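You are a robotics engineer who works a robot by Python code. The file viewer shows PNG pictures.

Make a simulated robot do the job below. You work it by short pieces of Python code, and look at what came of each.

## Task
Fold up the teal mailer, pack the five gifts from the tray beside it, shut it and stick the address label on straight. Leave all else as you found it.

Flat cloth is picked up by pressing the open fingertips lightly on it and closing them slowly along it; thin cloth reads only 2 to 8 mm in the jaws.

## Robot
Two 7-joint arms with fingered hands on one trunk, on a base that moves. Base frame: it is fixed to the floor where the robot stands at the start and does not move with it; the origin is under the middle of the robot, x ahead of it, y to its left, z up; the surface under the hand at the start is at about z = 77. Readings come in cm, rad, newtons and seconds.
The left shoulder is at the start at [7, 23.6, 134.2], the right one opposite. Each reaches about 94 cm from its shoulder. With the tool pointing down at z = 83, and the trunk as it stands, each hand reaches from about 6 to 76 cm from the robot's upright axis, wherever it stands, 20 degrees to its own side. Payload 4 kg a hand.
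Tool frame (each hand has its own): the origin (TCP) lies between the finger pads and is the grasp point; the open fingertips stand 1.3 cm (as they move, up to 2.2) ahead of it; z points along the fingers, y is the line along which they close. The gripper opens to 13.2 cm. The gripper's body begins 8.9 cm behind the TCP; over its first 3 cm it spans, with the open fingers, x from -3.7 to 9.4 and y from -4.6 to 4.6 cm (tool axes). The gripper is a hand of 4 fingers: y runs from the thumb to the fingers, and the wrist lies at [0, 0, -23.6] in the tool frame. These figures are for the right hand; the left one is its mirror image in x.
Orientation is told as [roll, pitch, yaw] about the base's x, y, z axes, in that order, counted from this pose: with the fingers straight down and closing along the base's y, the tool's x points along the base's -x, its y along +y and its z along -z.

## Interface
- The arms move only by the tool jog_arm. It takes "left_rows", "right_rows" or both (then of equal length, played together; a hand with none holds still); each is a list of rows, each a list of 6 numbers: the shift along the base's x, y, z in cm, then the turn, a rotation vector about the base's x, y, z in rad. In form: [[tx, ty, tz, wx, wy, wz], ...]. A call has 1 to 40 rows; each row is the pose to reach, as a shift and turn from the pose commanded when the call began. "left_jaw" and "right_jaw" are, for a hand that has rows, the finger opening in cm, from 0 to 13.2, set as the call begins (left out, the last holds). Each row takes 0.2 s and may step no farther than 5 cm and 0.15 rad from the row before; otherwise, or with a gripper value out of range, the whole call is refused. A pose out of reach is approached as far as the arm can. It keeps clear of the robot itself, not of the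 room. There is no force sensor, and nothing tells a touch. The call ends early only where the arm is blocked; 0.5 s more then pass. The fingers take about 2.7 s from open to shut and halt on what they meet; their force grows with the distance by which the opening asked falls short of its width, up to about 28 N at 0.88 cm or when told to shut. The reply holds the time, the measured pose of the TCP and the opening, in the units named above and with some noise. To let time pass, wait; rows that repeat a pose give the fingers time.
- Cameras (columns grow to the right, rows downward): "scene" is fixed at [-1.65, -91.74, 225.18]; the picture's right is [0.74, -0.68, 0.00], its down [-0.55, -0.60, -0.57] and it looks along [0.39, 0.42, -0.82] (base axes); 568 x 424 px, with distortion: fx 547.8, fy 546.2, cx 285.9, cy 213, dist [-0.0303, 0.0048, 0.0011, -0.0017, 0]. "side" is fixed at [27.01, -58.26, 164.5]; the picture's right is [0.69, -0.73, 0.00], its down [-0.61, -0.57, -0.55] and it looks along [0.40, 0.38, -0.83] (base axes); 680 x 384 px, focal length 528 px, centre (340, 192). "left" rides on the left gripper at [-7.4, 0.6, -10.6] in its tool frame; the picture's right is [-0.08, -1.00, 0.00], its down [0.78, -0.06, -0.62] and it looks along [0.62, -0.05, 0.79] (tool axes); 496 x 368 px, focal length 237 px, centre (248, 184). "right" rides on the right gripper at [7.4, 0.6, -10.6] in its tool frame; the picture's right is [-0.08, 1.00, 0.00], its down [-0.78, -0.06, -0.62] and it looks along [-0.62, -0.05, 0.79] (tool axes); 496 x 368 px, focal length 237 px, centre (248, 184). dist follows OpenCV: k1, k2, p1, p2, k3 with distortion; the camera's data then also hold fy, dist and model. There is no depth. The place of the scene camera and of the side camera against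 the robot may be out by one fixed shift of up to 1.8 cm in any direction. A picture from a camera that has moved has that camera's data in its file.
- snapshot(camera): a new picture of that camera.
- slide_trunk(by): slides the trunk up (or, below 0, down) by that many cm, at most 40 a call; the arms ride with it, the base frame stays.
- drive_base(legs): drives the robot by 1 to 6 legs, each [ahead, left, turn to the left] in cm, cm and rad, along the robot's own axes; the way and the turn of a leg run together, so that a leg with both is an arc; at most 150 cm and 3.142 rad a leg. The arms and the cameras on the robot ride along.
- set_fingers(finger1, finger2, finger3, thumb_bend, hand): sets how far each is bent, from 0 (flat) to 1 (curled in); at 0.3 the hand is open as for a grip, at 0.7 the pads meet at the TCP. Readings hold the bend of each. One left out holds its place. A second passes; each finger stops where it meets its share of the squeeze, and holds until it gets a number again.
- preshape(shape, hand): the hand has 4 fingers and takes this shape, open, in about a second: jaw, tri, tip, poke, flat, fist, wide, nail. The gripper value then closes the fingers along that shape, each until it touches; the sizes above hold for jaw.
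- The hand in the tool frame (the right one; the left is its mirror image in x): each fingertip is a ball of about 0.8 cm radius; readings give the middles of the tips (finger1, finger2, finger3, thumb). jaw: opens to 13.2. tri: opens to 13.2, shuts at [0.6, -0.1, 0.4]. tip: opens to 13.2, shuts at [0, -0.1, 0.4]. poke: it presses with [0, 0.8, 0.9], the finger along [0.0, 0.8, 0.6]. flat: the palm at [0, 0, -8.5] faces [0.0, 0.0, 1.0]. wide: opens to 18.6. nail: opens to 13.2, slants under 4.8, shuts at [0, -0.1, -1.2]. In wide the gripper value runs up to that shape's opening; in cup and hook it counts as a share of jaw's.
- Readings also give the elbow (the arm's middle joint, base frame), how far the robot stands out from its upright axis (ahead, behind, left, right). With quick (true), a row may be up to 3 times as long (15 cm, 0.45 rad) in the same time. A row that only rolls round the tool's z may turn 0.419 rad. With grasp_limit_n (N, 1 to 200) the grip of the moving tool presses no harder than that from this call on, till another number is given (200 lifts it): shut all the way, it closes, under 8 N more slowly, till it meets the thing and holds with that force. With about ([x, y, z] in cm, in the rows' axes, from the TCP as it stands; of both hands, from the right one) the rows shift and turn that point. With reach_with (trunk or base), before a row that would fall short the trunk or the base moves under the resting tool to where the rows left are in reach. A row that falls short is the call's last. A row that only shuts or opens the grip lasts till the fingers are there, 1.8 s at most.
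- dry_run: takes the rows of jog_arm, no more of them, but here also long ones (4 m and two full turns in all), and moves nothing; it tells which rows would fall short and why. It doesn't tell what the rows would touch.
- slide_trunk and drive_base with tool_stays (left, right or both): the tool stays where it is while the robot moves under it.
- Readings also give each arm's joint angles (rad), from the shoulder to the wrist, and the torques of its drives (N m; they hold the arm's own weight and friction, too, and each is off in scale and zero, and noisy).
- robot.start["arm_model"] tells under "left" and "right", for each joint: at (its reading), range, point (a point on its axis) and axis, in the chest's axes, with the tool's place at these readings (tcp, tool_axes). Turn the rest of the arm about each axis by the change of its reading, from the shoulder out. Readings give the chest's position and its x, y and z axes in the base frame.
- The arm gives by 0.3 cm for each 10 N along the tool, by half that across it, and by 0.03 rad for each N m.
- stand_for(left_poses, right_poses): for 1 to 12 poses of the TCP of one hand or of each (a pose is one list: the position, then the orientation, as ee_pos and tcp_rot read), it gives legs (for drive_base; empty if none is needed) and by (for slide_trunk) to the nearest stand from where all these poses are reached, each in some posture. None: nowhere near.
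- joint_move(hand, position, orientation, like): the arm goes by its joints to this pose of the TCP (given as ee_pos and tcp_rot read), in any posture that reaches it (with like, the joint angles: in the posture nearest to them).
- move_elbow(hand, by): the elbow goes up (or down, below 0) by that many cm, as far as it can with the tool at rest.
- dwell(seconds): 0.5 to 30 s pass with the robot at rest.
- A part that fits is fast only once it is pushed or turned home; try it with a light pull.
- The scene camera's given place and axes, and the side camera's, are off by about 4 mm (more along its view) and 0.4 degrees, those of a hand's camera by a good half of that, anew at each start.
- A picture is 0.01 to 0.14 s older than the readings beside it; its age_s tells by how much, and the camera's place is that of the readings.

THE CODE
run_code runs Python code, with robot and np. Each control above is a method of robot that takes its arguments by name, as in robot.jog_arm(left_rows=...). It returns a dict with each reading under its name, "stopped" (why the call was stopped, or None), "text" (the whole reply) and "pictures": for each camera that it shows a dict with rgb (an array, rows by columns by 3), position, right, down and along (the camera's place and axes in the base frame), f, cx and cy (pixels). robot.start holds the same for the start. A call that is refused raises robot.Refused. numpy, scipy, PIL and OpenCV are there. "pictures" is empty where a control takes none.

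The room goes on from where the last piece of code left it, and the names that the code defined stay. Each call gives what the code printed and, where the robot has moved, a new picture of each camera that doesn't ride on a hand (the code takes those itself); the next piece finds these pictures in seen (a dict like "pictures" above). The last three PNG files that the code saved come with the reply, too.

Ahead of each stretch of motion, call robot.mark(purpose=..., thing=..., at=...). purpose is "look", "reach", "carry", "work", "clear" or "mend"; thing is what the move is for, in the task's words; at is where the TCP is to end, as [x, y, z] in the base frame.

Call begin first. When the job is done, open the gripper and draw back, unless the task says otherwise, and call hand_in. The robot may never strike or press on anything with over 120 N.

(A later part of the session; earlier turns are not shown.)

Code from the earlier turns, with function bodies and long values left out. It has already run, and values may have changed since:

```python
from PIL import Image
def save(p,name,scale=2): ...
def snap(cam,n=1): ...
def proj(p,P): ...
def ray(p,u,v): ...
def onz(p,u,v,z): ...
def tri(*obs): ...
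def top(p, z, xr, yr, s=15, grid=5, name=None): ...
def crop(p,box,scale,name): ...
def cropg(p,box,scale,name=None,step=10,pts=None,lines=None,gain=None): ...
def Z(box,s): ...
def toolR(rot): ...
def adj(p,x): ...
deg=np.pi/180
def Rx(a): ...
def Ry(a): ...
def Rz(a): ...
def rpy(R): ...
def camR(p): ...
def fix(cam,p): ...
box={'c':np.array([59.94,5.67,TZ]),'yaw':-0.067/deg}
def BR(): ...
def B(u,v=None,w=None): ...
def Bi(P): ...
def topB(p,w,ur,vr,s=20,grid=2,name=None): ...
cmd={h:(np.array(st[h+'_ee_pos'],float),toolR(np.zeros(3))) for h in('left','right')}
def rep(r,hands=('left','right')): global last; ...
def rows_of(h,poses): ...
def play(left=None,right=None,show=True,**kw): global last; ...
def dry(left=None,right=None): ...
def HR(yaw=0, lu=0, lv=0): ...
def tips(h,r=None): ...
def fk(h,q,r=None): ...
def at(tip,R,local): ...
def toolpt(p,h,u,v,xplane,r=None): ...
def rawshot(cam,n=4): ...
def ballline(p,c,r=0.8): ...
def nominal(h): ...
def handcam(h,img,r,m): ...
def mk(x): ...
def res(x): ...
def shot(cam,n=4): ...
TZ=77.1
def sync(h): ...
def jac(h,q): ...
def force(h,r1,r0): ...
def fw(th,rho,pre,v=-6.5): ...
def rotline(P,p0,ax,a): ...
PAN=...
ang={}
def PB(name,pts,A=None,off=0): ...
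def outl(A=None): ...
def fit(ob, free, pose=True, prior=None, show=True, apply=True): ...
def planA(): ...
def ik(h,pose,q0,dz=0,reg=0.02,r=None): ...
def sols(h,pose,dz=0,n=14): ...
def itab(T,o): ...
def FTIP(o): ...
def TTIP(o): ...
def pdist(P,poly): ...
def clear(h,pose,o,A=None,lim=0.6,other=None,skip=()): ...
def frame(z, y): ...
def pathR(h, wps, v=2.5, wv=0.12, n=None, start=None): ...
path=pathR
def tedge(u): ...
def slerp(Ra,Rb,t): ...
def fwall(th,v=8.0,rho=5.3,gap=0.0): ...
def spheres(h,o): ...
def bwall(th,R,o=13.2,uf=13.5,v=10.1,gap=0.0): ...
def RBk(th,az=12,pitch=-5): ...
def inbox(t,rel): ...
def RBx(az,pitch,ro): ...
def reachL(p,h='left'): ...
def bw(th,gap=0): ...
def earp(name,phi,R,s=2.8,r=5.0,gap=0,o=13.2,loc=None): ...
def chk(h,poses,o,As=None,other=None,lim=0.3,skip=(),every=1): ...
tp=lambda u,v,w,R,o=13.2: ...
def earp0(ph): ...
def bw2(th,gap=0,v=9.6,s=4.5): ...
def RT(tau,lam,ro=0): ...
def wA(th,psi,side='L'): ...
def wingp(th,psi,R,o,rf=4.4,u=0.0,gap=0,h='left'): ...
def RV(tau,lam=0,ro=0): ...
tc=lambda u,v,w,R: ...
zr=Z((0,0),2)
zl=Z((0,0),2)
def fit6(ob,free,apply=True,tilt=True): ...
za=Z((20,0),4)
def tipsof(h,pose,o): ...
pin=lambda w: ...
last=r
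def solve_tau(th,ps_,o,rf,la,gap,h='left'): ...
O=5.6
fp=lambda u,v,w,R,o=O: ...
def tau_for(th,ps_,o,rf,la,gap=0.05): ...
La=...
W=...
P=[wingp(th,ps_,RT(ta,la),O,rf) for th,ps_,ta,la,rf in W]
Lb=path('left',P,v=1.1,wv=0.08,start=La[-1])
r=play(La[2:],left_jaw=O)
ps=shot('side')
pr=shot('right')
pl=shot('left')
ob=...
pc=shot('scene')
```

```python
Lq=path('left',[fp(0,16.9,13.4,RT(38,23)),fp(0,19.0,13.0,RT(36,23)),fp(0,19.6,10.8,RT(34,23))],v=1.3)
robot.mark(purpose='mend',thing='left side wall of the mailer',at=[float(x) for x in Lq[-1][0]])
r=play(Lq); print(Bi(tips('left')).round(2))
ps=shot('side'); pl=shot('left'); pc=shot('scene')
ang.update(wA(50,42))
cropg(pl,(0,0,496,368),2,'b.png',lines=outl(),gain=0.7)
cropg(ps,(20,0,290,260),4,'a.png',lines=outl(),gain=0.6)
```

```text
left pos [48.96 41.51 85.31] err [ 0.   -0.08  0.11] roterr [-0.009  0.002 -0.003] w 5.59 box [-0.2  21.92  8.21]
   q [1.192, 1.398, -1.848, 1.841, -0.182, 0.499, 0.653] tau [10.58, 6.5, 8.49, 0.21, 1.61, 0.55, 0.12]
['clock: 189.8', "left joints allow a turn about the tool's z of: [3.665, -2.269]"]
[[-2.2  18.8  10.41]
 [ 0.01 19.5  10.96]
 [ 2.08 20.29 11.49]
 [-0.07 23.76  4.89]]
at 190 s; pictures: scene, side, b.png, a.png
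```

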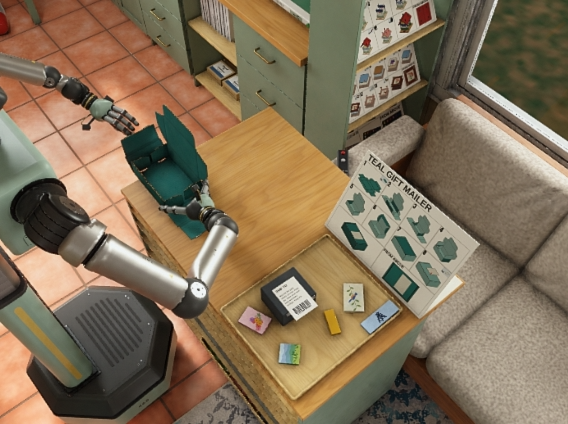

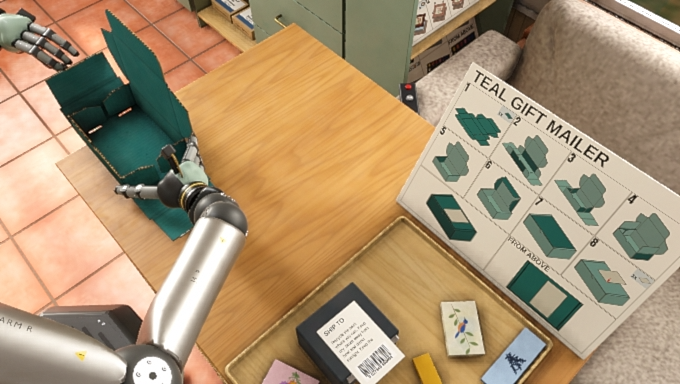

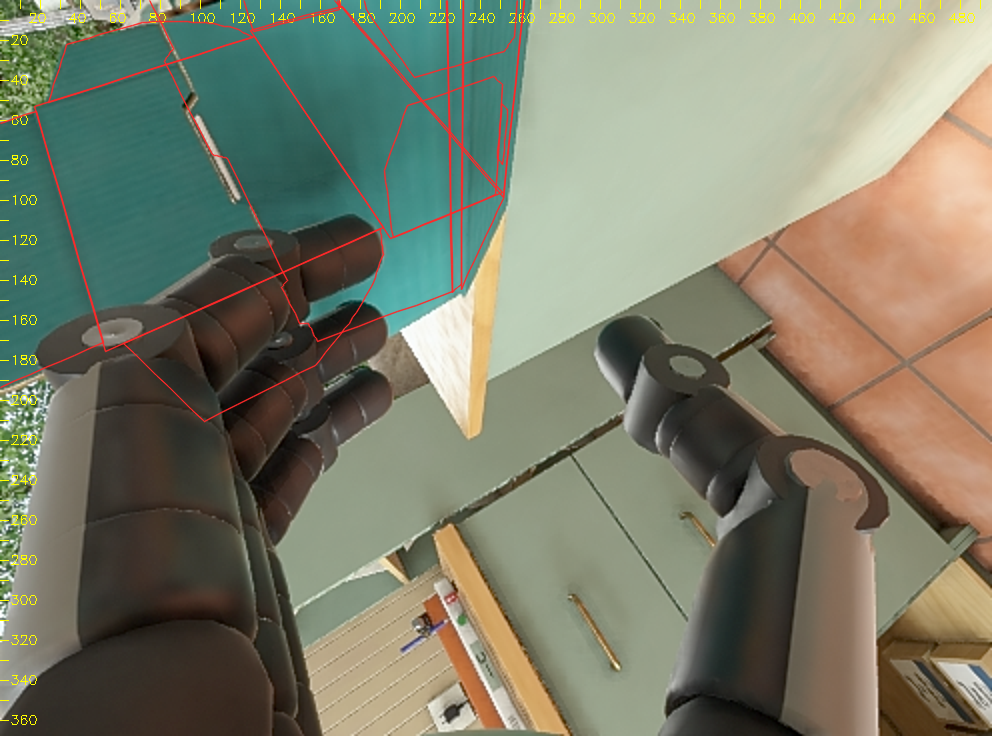

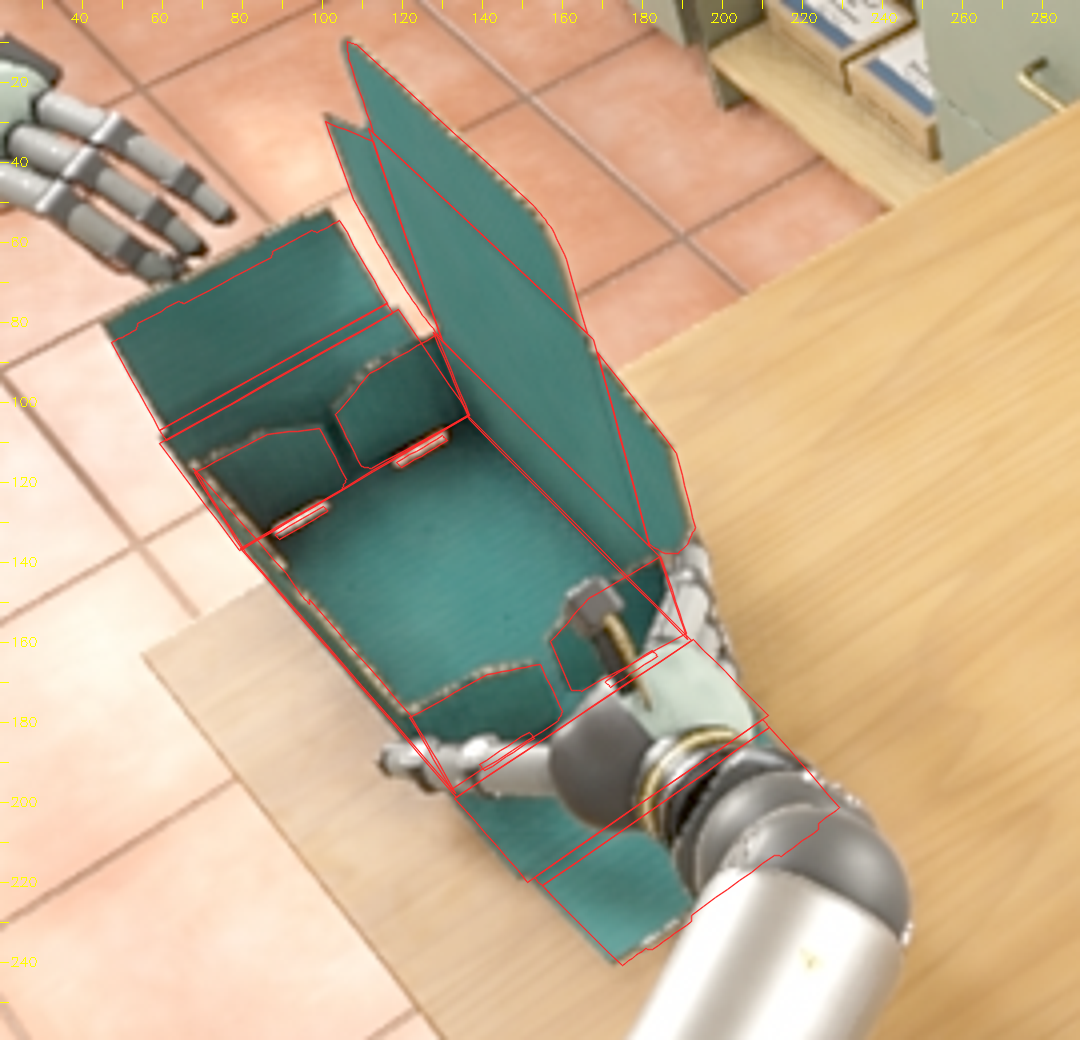

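```python
ang.update(wA(48,35))
W=[(50,35,33,23,4.6),(62,36,32,23,4.5),(75,42,32,23,4.5),(85,50,35,23,4.5),(90.5,62,tau_for(90.5,62,O,4.6,23),23,4.6),(90.5,78,tau_for(90.5,78,O,4.7,23),23,4.7),(90,94,tau_for(90,94,O,4.7,23),23,4.7)]
P=[wingp(th,ps_,RT(ta,la),O,rf) for th,ps_,ta,la,rf in W]
for p,w in zip(P,W): print(np.round(w,1),np.round(Bi(p[0]+p[1]@FTIP(O)),1),np.round(Bi(p[0]+p[1]@TTIP(O)),1))
Lb=path('left',P,v=1.15,wv=0.08)
d=dry(Lb); print(len(Lb))
if 'every row' in d['text']:
    r0=last
    robot.mark(purpose='work',thing='left side wall of the mailer',at=[float(x) for x in Lb[-1][0]])
    r=play(Lb); rep(r,['right']); print(Bi(tips('left')).round(2),Bi(tips('right')).round(2))
    ps=shot('side'); pl=shot('left'); pr=shot('right')
    ang.update(wA(90,94))
    cropg(pl,(0,0,496,368),2,'b.png',lines=outl(),gain=0.7)
    cropg(pr,(0,0,496,368),2,'c.png',lines=outl(),gain=0.6)
    cropg(ps,(40,40,220,190),6,'a.png',lines=outl(),gain=0.6)
```

```text
[50.  35.  33.  23.   4.6] [-0.  17.3 10.2] [-0.  21.3  4.1]
[62.  36.  32.  23.   4.5] [-0.  15.1 11.2] [-0.  19.   5.1]
[75.  42.  32.  23.   4.5] [ 0.  12.  11.9] [-0.  16.   5.7]
[85.  50.  35.  23.   4.5] [ 0.   9.2 11.7] [-0.  13.5  5.7]
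[90.5 62.  38.6 23.   4.6] [ 0.   7.1 10.9] [-0.  11.8  5.2]
[90.5 78.  50.3 23.   4.7] [-0.   6.1  9.8] [-0.  11.8  5.1]
[90.  94.  58.2 23.   4.7] [0.  5.5 8.4] [-0.  11.8  4.6]
every row is in reach
left fingertips at the last pose, as now bent (base frame): [[46.0, 24.8, 84.8], [48.2, 25.1, 85.6], [50.3, 25.5, 86.4], [48.5, 31.4, 81.9]]
18
left pos [48.15 28.38 84.16] err [-0.01 -0.05  0.13] roterr [-0.01   0.001 -0.003] w 5.74 box [-0.22  8.77  7.06]
   q [1.36, 1.112, -1.859, 2.166, -0.499, -0.291, 0.831] tau [13.33, 2.56, 7.56, 1.09, 1.05, 0.08, 0.12]
['clock: 193.7', "left joints allow a turn about the tool's z of: [3.84, -2.094]"]
right pos [47.43  9.41 80.66] err [ 0.13 -0.02 -0.04] roterr [-0.001  0.002  0.006] w 14.28 box [  0.21 -10.21   3.56]
   q [0.553, 0.85, -1.031, 1.618, -0.674, 0.496, 2.066] tau [14.06, 5.13, 9.43, 4.12, 1.22, 0.64, -0.05]
['clock: 193.7', "left joints allow a turn about the tool's z of: [3.84, -2.094]"]
[[-2.17  4.9   7.87]
 [-0.01  5.43  8.58]
 [ 2.06  5.93  9.4 ]
 [-0.07 11.85  4.79]] [[  8.9   -9.73   5.82]
 [  8.1   -9.76   3.42]
 [  7.81 -10.48   1.26]
 [ -8.04 -10.21   3.52]]
at 194 s; pictures: scene, side, b.png, c.png, a.png
```

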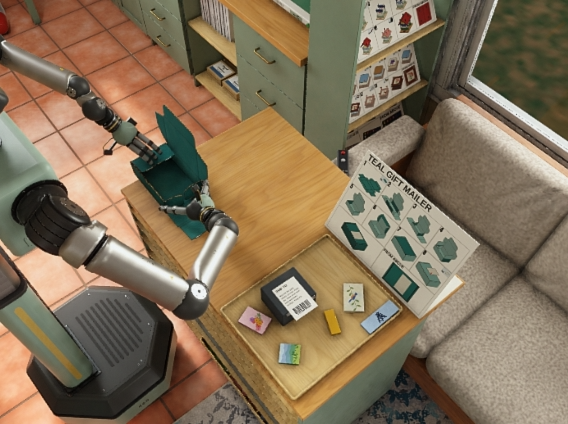

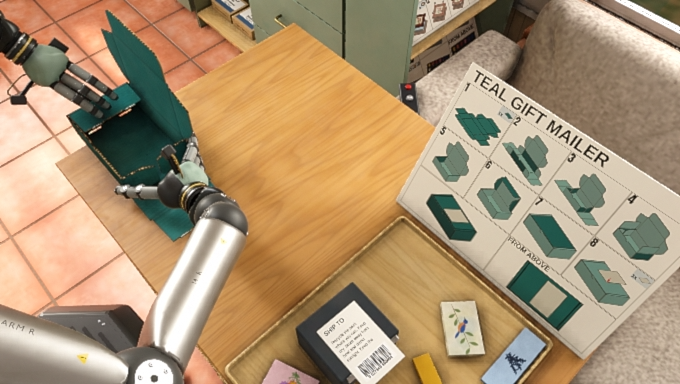

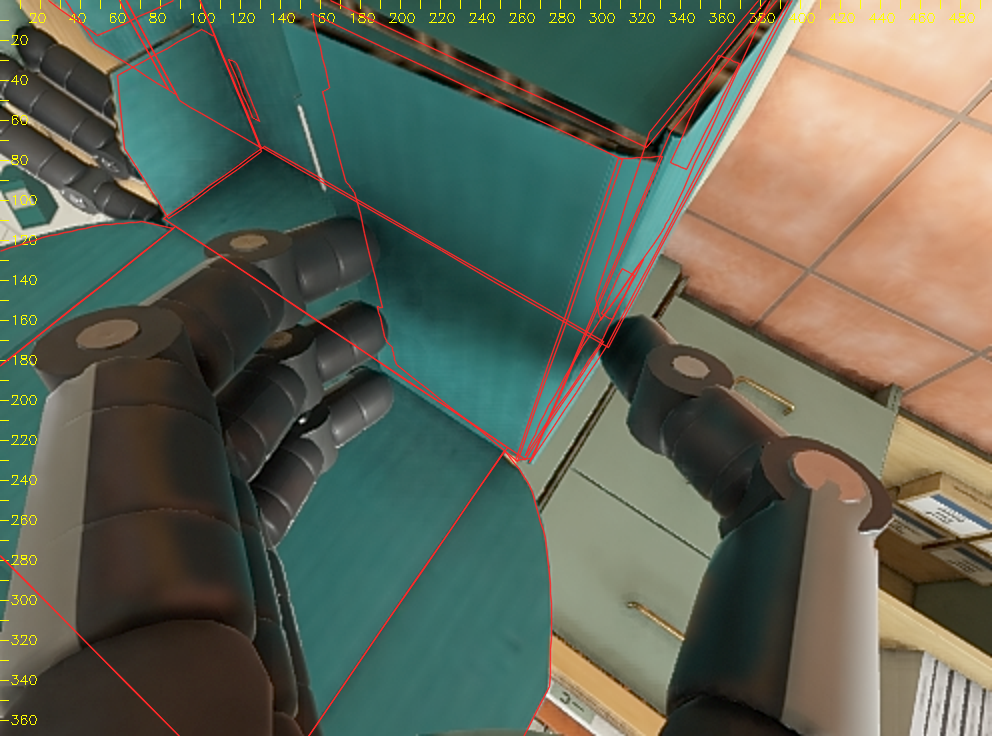

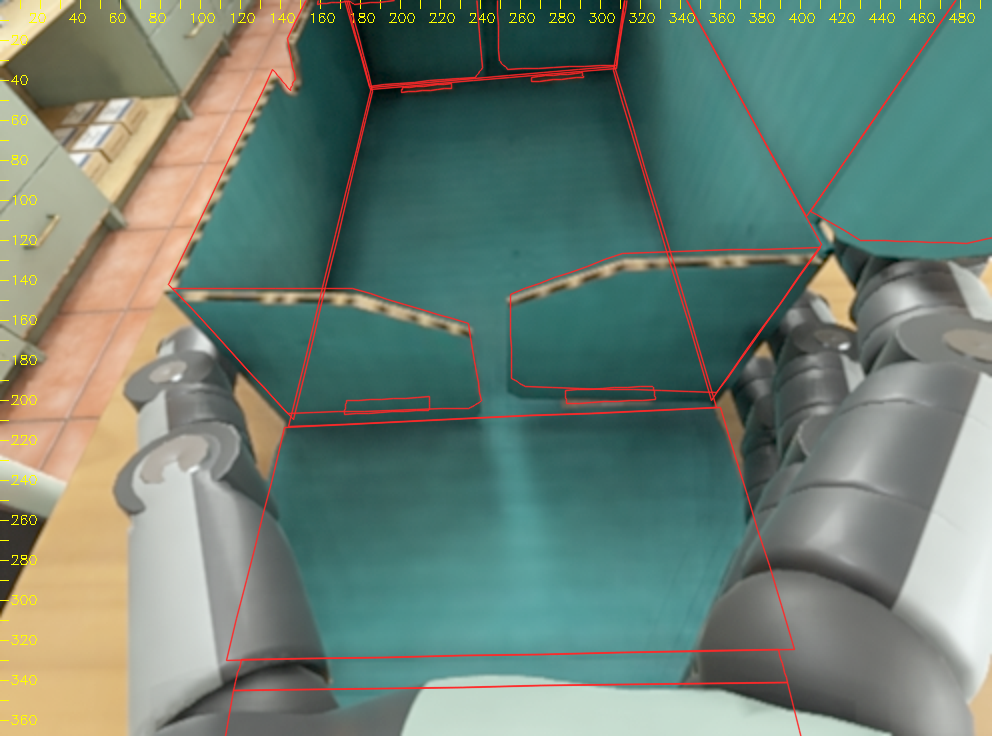

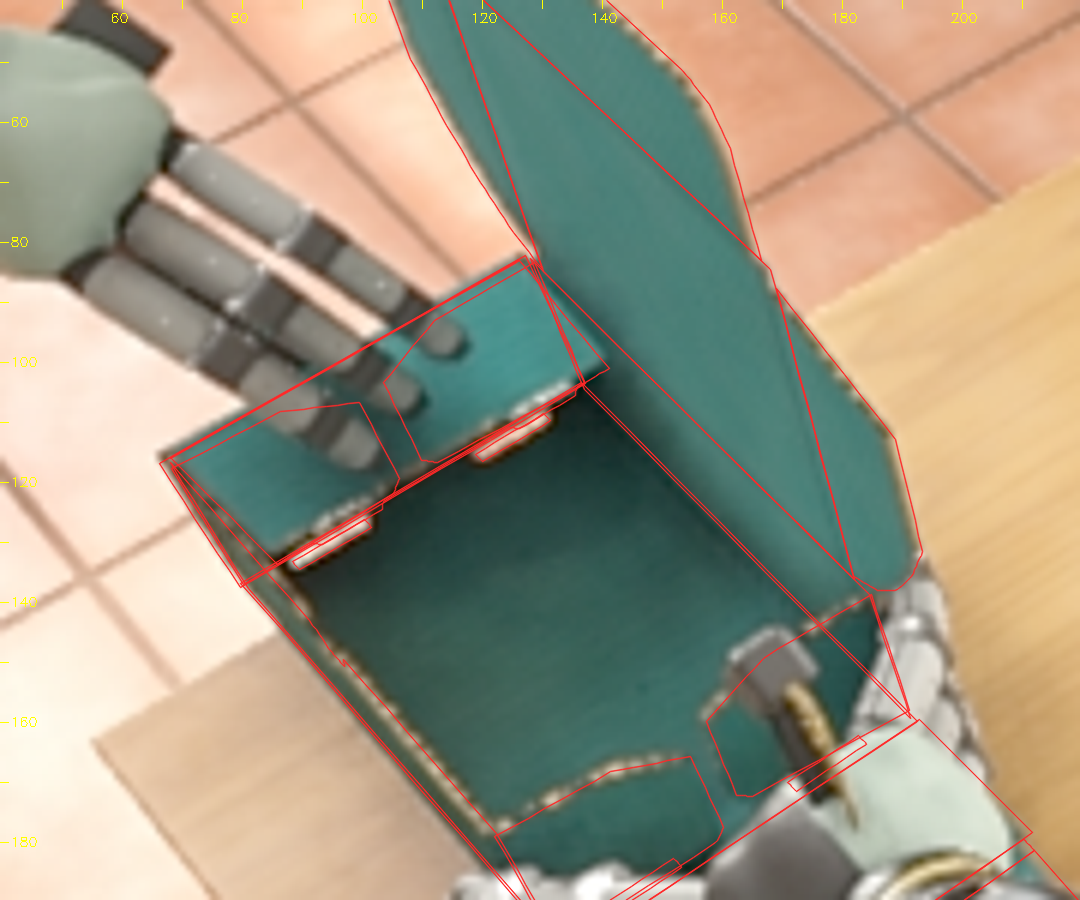

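```python
def thp(ta,o,w,v=11.8,la=22,u=0): return at(B([u,v,w]),RT(ta,la),TTIP(o))
S=[(68,5.0,4.9),(78,4.4,4.8),(87,3.6,4.6),(94,2.6,4.2),(98,0.9,3.9)]
for ta,o,w in S:
    p=thp(ta,o,w); print(tipsof('left',p,o)[0].round(1).tolist(), clear('left',p,o,wA(90,180),1.0,skip=('oL','sL','iL','eFL','eBL')))
allp=[]; st=cmd['left']
for ta,o,w in S:
    q=path('left',[thp(ta,o,w)],n=3,start=st); allp.append(q); st=q[-1]
d=dry(sum(allp,[]))
if 'every row' in d['text']:
    robot.mark(purpose='work',thing='left inner wall of the mailer',at=[float(x) for x in allp[-1][-1][0]])
    for (ta,o,w),q in list(zip(S,allp))[:3]:
        r=play(q,left_jaw=o,show=False); print(r['left_width'],Bi(tips('left')).round(2).tolist(),r['stopped'])
    rep(r)
    ps=shot('side'); pl=shot('left'); pr=shot('right')
    ang.update(wA(90,135))
    cropg(pl,(0,0,496,368),2,'b.png',lines=outl(),gain=0.7)
    cropg(pr,(100,0,400,220),3,'c.png',lines=outl(),gain=0.6)
    cropg(ps,(40,40,220,190),6,'a.png',lines=outl(),gain=0.6)
```

```text
[[-2.1, 5.2, 6.5], [0.0, 5.5, 7.3], [2.2, 5.8, 8.1], [0.0, 11.8, 4.9]] {}
[[-2.1, 5.6, 5.2], [0.0, 5.8, 6.0], [2.2, 6.0, 6.8], [0.0, 11.8, 4.8]] {}
[[-2.1, 6.4, 3.9], [0.0, 6.5, 4.8], [2.2, 6.5, 5.7], [0.0, 11.8, 4.6]] {}
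[[-2.1, 7.5, 3.0], [0.0, 7.5, 3.8], [2.2, 7.4, 4.7], [0.0, 11.8, 4.2]] {}
[[-2.1, 9.3, 2.6], [0.0, 9.2, 3.4], [2.2, 9.0, 4.3], [0.0, 11.8, 3.9]] {}
every row is in reach
left fingertips at the last pose, as now bent (base frame): [[46.2, 26.5, 79.4], [48.3, 26.4, 80.3], [50.4, 26.1, 81.1], [48.7, 33.7, 81.4]]
4.92 [[-2.05, 4.91, 6.73], [0.13, 5.65, 7.38], [2.08, 6.09, 8.13], [0.02, 11.72, 5.11]] None
4.43 [[-2.08, 5.28, 5.46], [0.09, 5.89, 6.22], [2.11, 6.13, 7.12], [-0.04, 11.74, 5.14]] None
3.61 [[-2.0, 6.17, 3.92], [0.01, 6.62, 4.82], [2.16, 6.7, 5.86], [0.04, 11.7, 4.75]] None
left pos [48.29 28.68 82.27] err [0.06 0.01 0.04] roterr [-0.006 -0.002  0.002] w 3.61 box [-0.1   9.08  5.17]
   q [1.518, 0.684, -1.911, 2.136, -1.114, -0.597, 1.314] tau [17.3, -0.28, 7.61, 0.15, 0.78, -0.12, 0.14]
right pos [47.43  9.39 80.66] err [ 0.13 -0.04 -0.04] roterr [-0.     0.002  0.006] w 14.28 box [  0.21 -10.23   3.56]
   q [0.552, 0.848, -1.033, 1.618, -0.674, 0.496, 2.066] tau [14.28, 5.58, 9.58, 4.08, 1.23, 0.57, -0.04]
['clock: 197.3', "left joints allow a turn about the tool's z of: [4.538, -1.745]"]
at 198 s; pictures: scene, side, b.png, c.png, a.png
```

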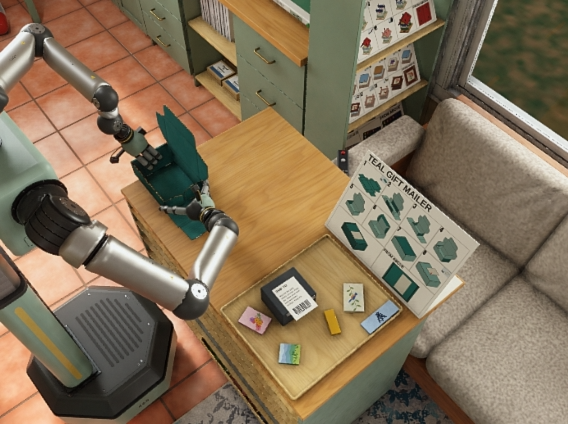

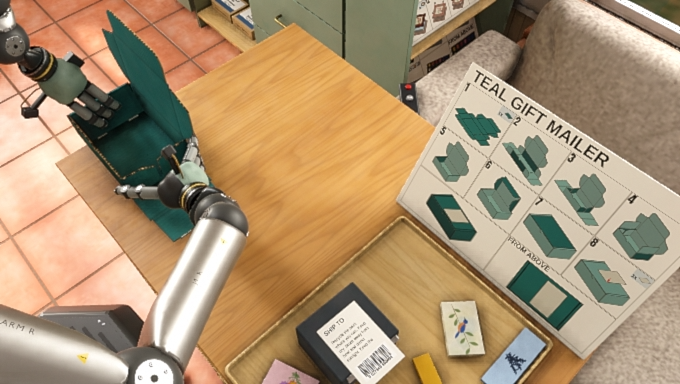

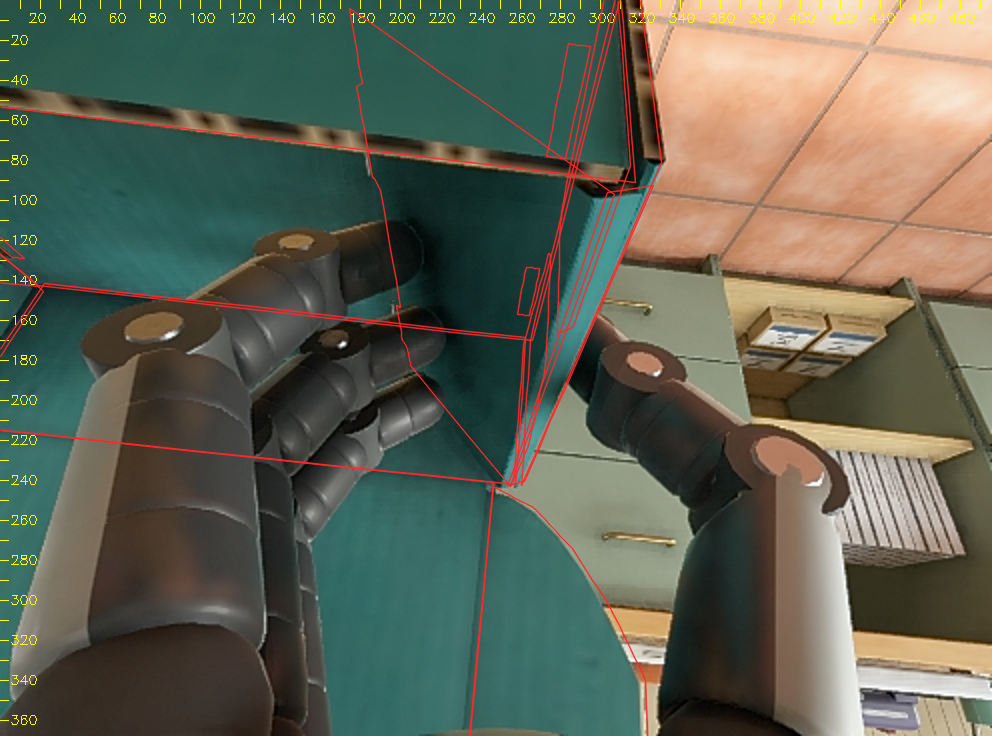

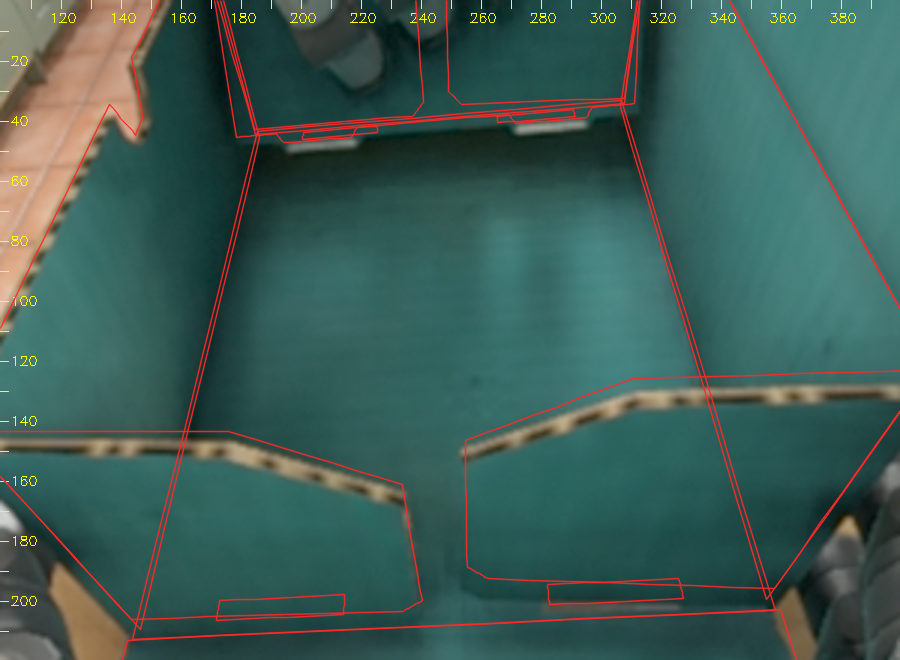

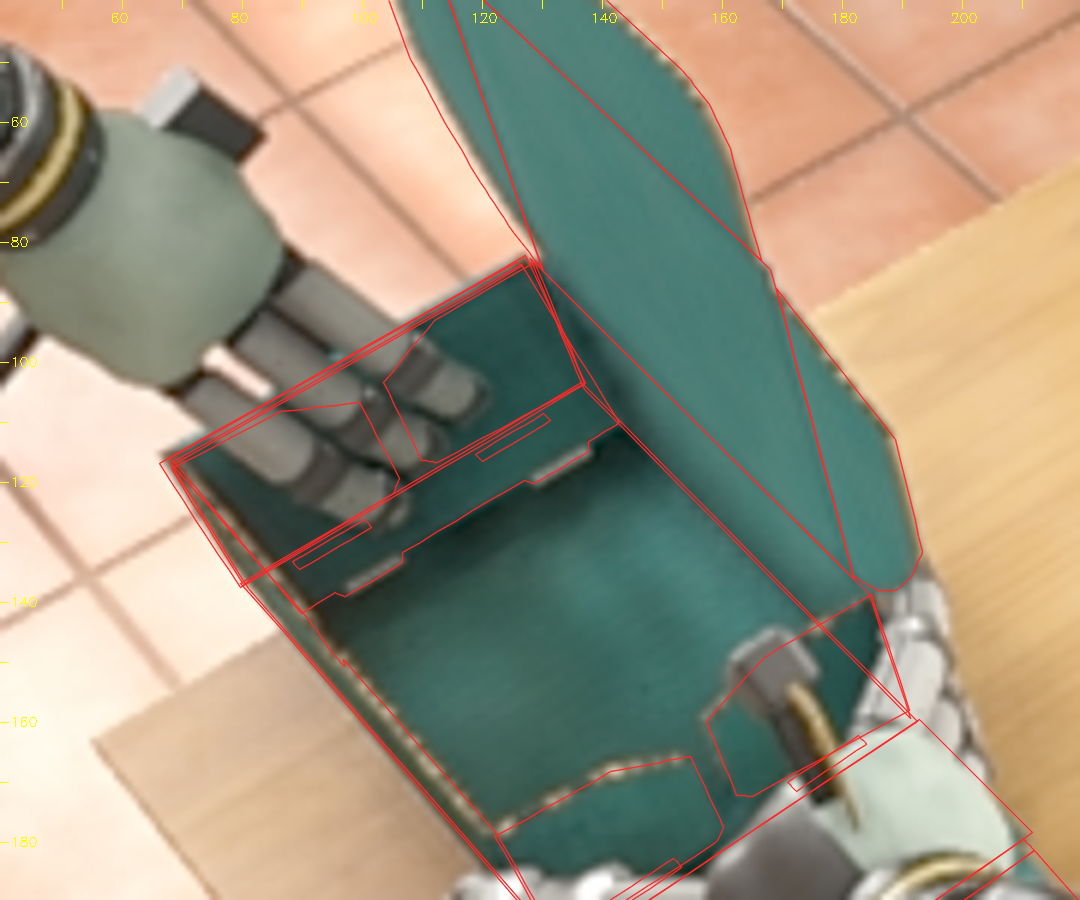

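```python
r=play(allp[3],left_jaw=2.6,show=False); print(r['left_width'],Bi(tips('left')).round(2).tolist()); print([l for l in r['text'].split('\n') if not l.startswith(('left_','right_','trunk','robot x','stands','chest'))])
r=play(allp[4]+[allp[4][-1]]*4,left_jaw=0.0); print(r['left_bend'],Bi(tips('left')).round(2).tolist())
ps=shot('side'); pl=shot('left'); pr=shot('right')
ang.update(wA(90,180))
cropg(pl,(0,0,496,368),2,'b.png',lines=outl(),gain=0.7)
cropg(pr,(160,0,340,90),6,'c.png',gain=0.45)
cropg(ps,(50,60,170,160),9,'a.png',gain=0.5)
```

```text
2.22 [[-1.97, 7.83, 3.19], [0.09, 7.97, 4.09], [2.17, 8.04, 5.03], [-0.02, 11.22, 4.49]]
['clock: 198.9', "left joints allow a turn about the tool's z of: [4.538, -1.571]"]
left pos [48.41 29.77 81.45] err [ 0.1  -0.16  0.28] roterr [-0.011 -0.002 -0.   ] w 1.29 box [-0.04 10.17  4.35]
   q [1.595, 0.492, -2.033, 2.084, -1.264, -0.593, 1.499] tau [17.71, 0.92, 6.76, -0.44, -0.87, 0.0, 0.14]
['clock: 200.7', "left joints allow a turn about the tool's z of: [4.712, -1.571]"]
[0.69, 0.69, 0.7, 0.67] [[-2.01, 9.17, 2.99], [0.11, 9.13, 3.82], [2.14, 9.1, 4.85], [0.06, 11.25, 4.36]]
at 201 s; pictures: scene, side, b.png, c.png, a.png
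```

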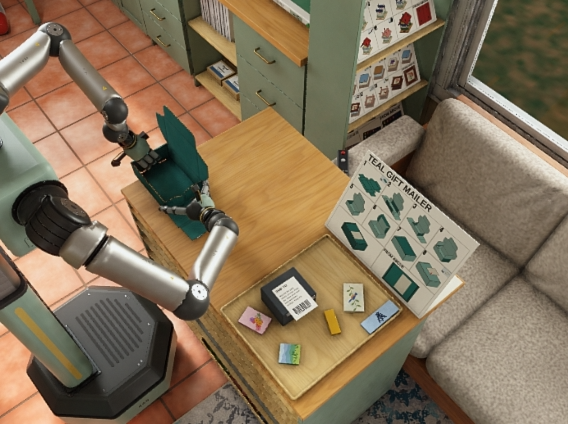

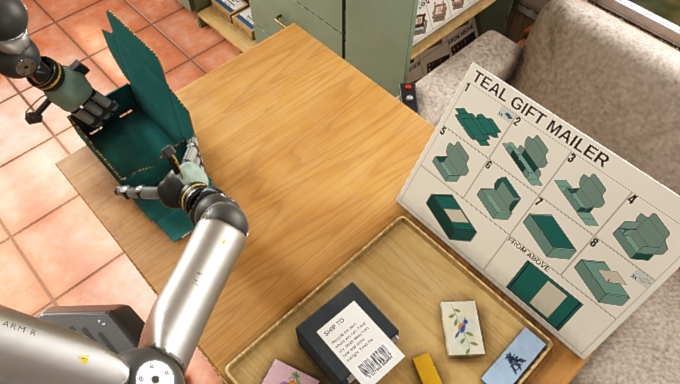

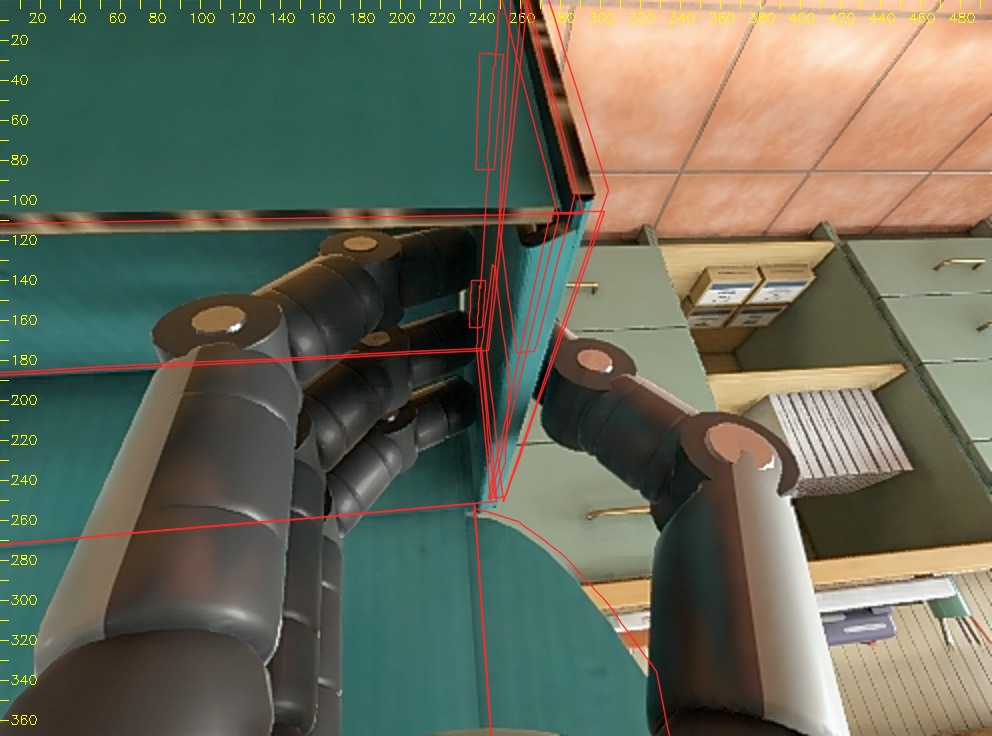

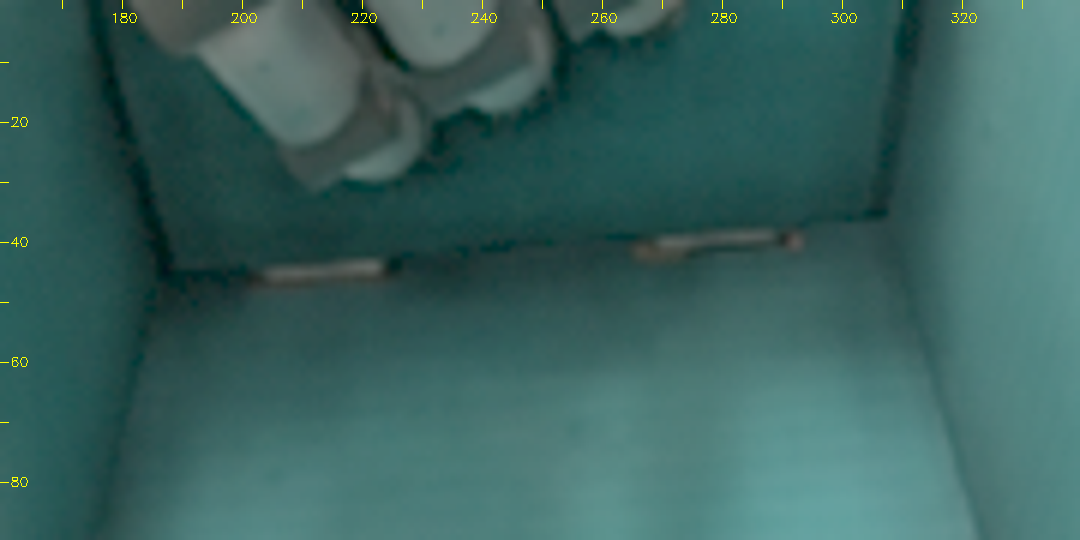

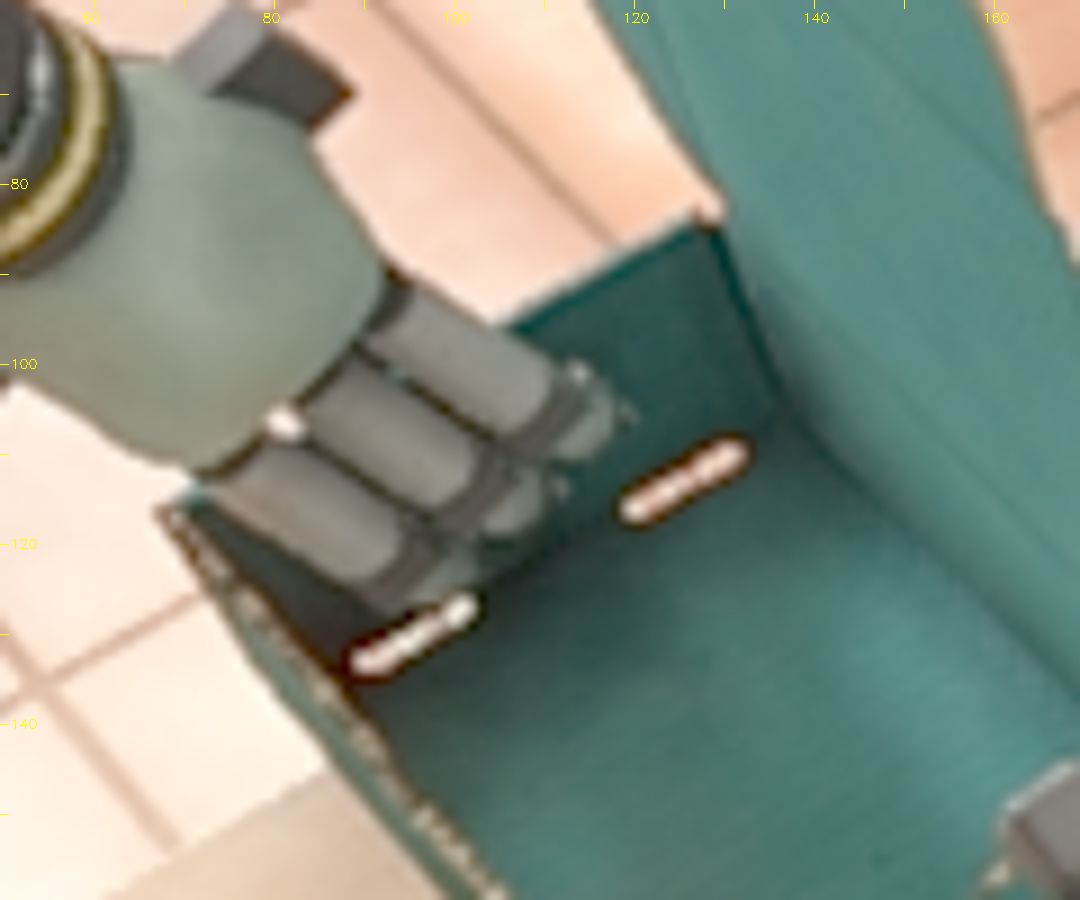

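```python
print(last['text'][-900:])
pl=shot('left',8); pr=shot('right',8)
cropg(pl,(220,60,330,270),5,'b.png',gain=0.55)
cropg(pr,(170,20,320,60),7,'c.png',gain=0.4)
cropg(pl,(220,60,330,270),5,'a.png',gain=0.55,lines=[B(PB(n,PAN[n][3]+PAN[n][3][:1],None,-0.1)) for n in('oL','sL','iL','F')])
```

```text
oint angles: [1.595, 0.492, -2.033, 2.084, -1.264, -0.593, 1.499]
left_joint torques: [17.71, 0.92, 6.76, -0.44, -0.87, 0.0, 0.14]
left_elbow: [38.89, 52.59, 122.37]
right_ee_pos: [47.39, 9.48, 80.66]
right_tcp_rot: [-0.005, 1.239, -1.623]
right_width: 14.29
right_shape: wide
right_bend: [0.18, 0.25, 0.28, 0.19]
right_fingertips: [[2.28, 8.69, -0.38], [0.04, 7.86, 0.2], [-2.27, 7.62, 0.44], [0.05, -8.39, -0.02]]
right_joint angles: [0.553, 0.85, -1.031, 1.623, -0.675, 0.496, 2.07]
right_joint torques: [14.27, 5.22, 9.32, 3.61, 1.15, 0.44, -0.03]
right_elbow: [21.28, -32.75, 102.88]
left joints allow a turn about the tool's z of: [4.712, -1.571]
trunk travel left (down, up): [-71.2, 22.8]
robot x, y, heading: [-0.17, 15.28, -0.003]
stands out: [57.1, 28.8, 44.9, 56.2]
chest position: [0.24, 14.92, 122.99]
chest axes: [[1.0, -0.0001, -0.0029], [0.0001, 1.0, 0.0008], [0.0029, -0.0008, 1.0]]
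at 201 s; pictures: b.png, c.png, a.png
```

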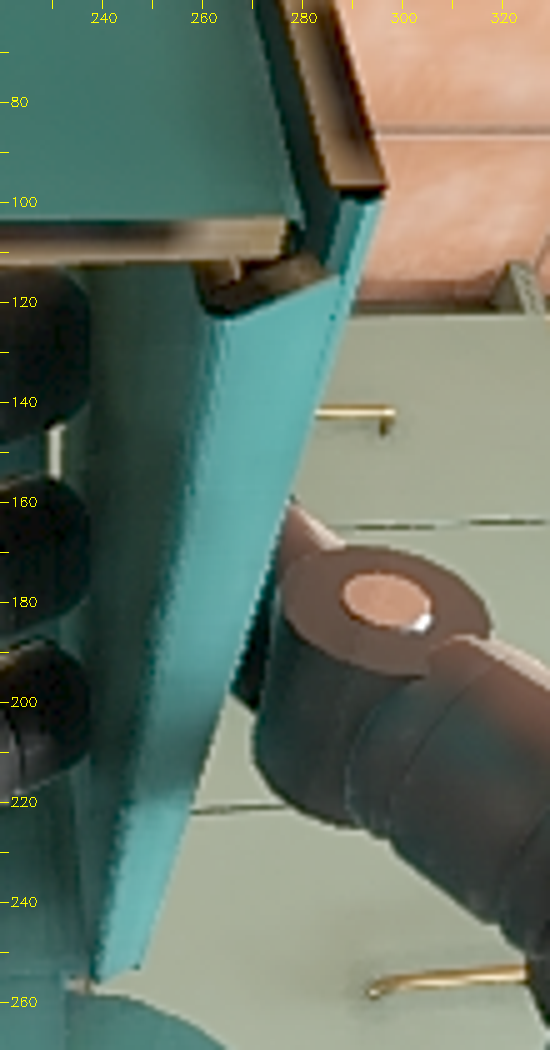

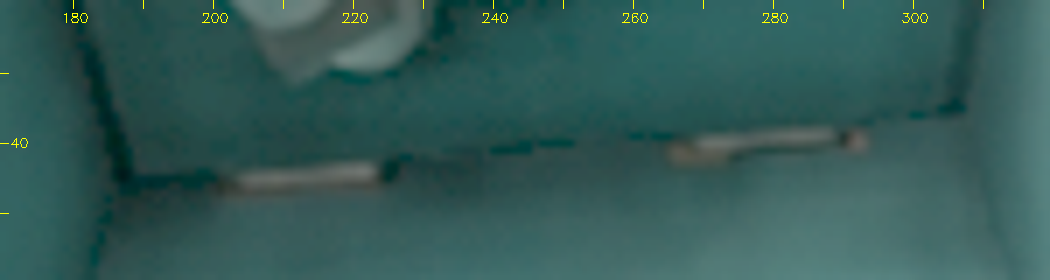

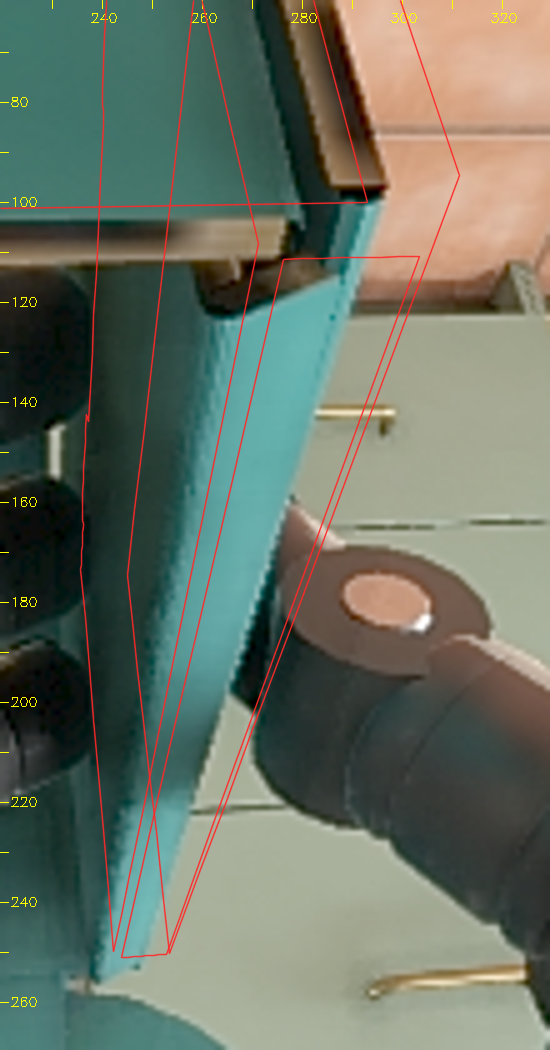

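```python
r0=last
pp=thp(104,0.9,3.3,v=11.65)
print(np.round(Bi(pp[0]),2),np.round(Bi(cmd['left'][0]),2))
Lq=path('left',[pp],n=4)
d=dry(Lq)
if 'every row' in d['text']:
    robot.mark(purpose='work',thing='left inner wall of the mailer',at=[float(x) for x in pp[0]])
    r=play(Lq); print(Bi(tips('left')).round(2).tolist(),force('left',r,r0))
    pl=shot('left',8); pr=shot('right',8)
    cropg(pl,(200,40,330,270),4,'b.png',gain=0.55)
    cropg(pr,(170,20,320,60),7,'c.png',gain=0.4)
```

```text
[-0.15 10.16  3.32] [-0.15 10.32  4.07]
every row is in reach
left fingertips at the last pose, as now bent (base frame): [[46.2, 29.0, 79.1], [48.4, 28.8, 79.8], [50.5, 28.5, 80.8], [48.4, 30.8, 80.6]]
left pos [48.34 29.55 81.22] err [ 0.04 -0.22  0.8 ] roterr [-0.008  0.001  0.004] w 1.3 box [-0.1   9.95  4.12]
   q [1.66, 0.33, -2.135, 2.033, -1.307, -0.531, 1.625] tau [10.17, -0.94, 4.63, -0.46, 1.92, 0.81, -0.03]
['clock: 202.0', "left joints allow a turn about the tool's z of: [4.712, -1.396]"]
[[-2.14, 9.08, 2.74], [-0.04, 9.12, 3.6], [2.11, 8.95, 4.51], [-0.03, 11.21, 4.2]] [-3.216  5.059 21.324]
at 202 s; pictures: scene, side, b.png, c.png
```

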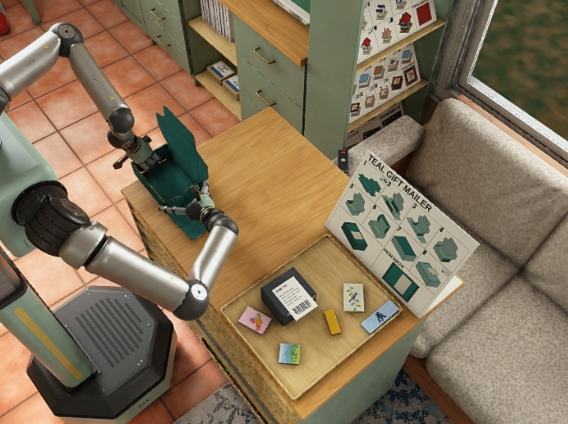

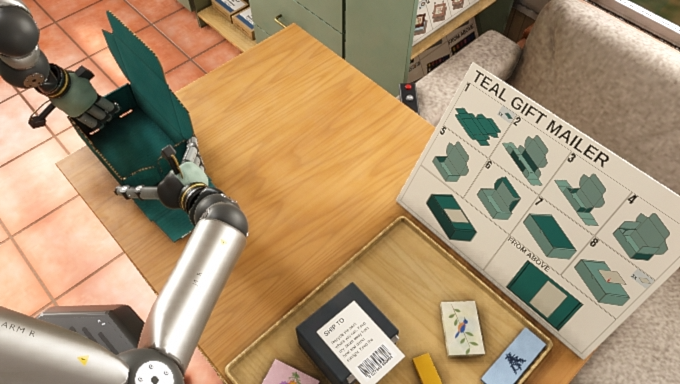

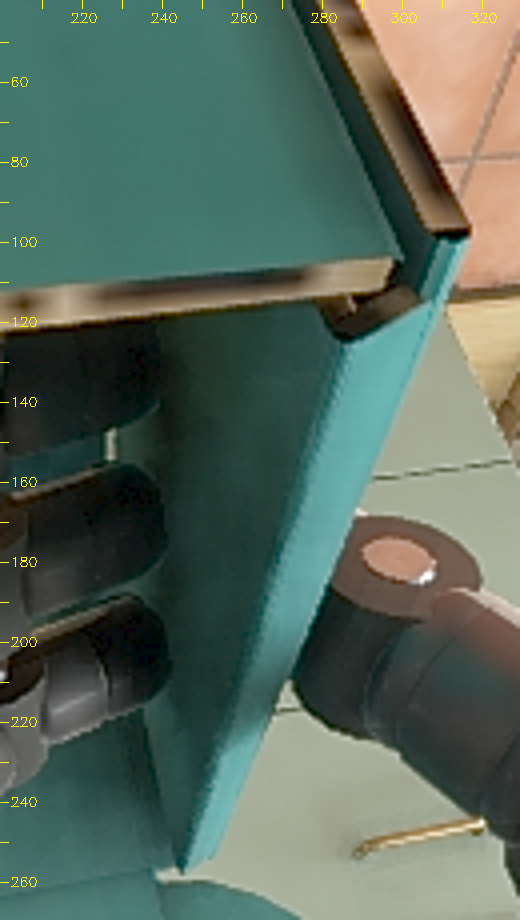

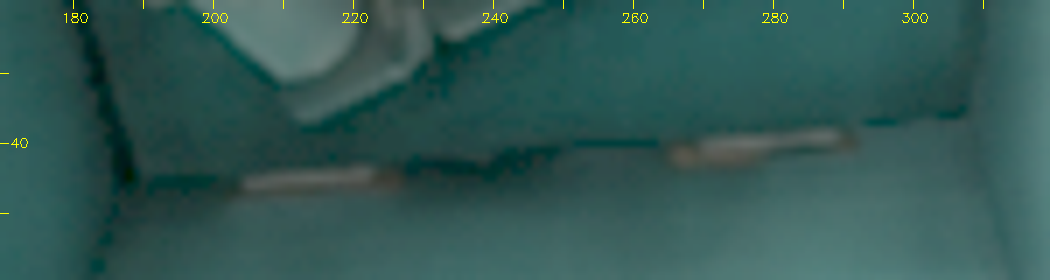

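```python
p0=(B([-0.15,10.25,4.3]),RT(100,22))
robot.mark(purpose='work',thing='left inner wall of the mailer, checked',at=[float(x) for x in p0[0]])
r=play(path('left',[p0],n=3),show=False)
pr1=shot('right',8); pl1=shot('left',8)
r=play([p0]*3,left_jaw=2.6); print(Bi(tips('left')).round(2).tolist())
pl=shot('left',8); pr=shot('right',8)
cropg(pl,(170,40,340,270),4,'b.png',gain=0.55)
a=cropg(pr1,(170,10,320,60),7,gain=0.4); b=cropg(pr,(170,10,320,60),7,gain=0.4); Image.fromarray(np.vstack([a,b])).save('c.png')
```

```text
left pos [48.41 29.84 81.31] err [ 0.1  -0.01 -0.09] roterr [-0.011  0.004  0.   ] w 2.75 box [-0.05 10.24  4.21]
   q [1.667, 0.417, -2.124, 2.073, -1.234, -0.55, 1.557] tau [18.76, 1.12, 6.8, -0.95, -1.26, -0.29, 0.14]
['clock: 205.6', "left joints allow a turn about the tool's z of: [4.712, -1.396]"]
[[-1.96, 7.97, 2.39], [0.1, 8.3, 3.47], [2.29, 8.07, 4.27], [0.09, 12.43, 4.3]]
at 206 s; pictures: scene, side, b.png, c.png
```

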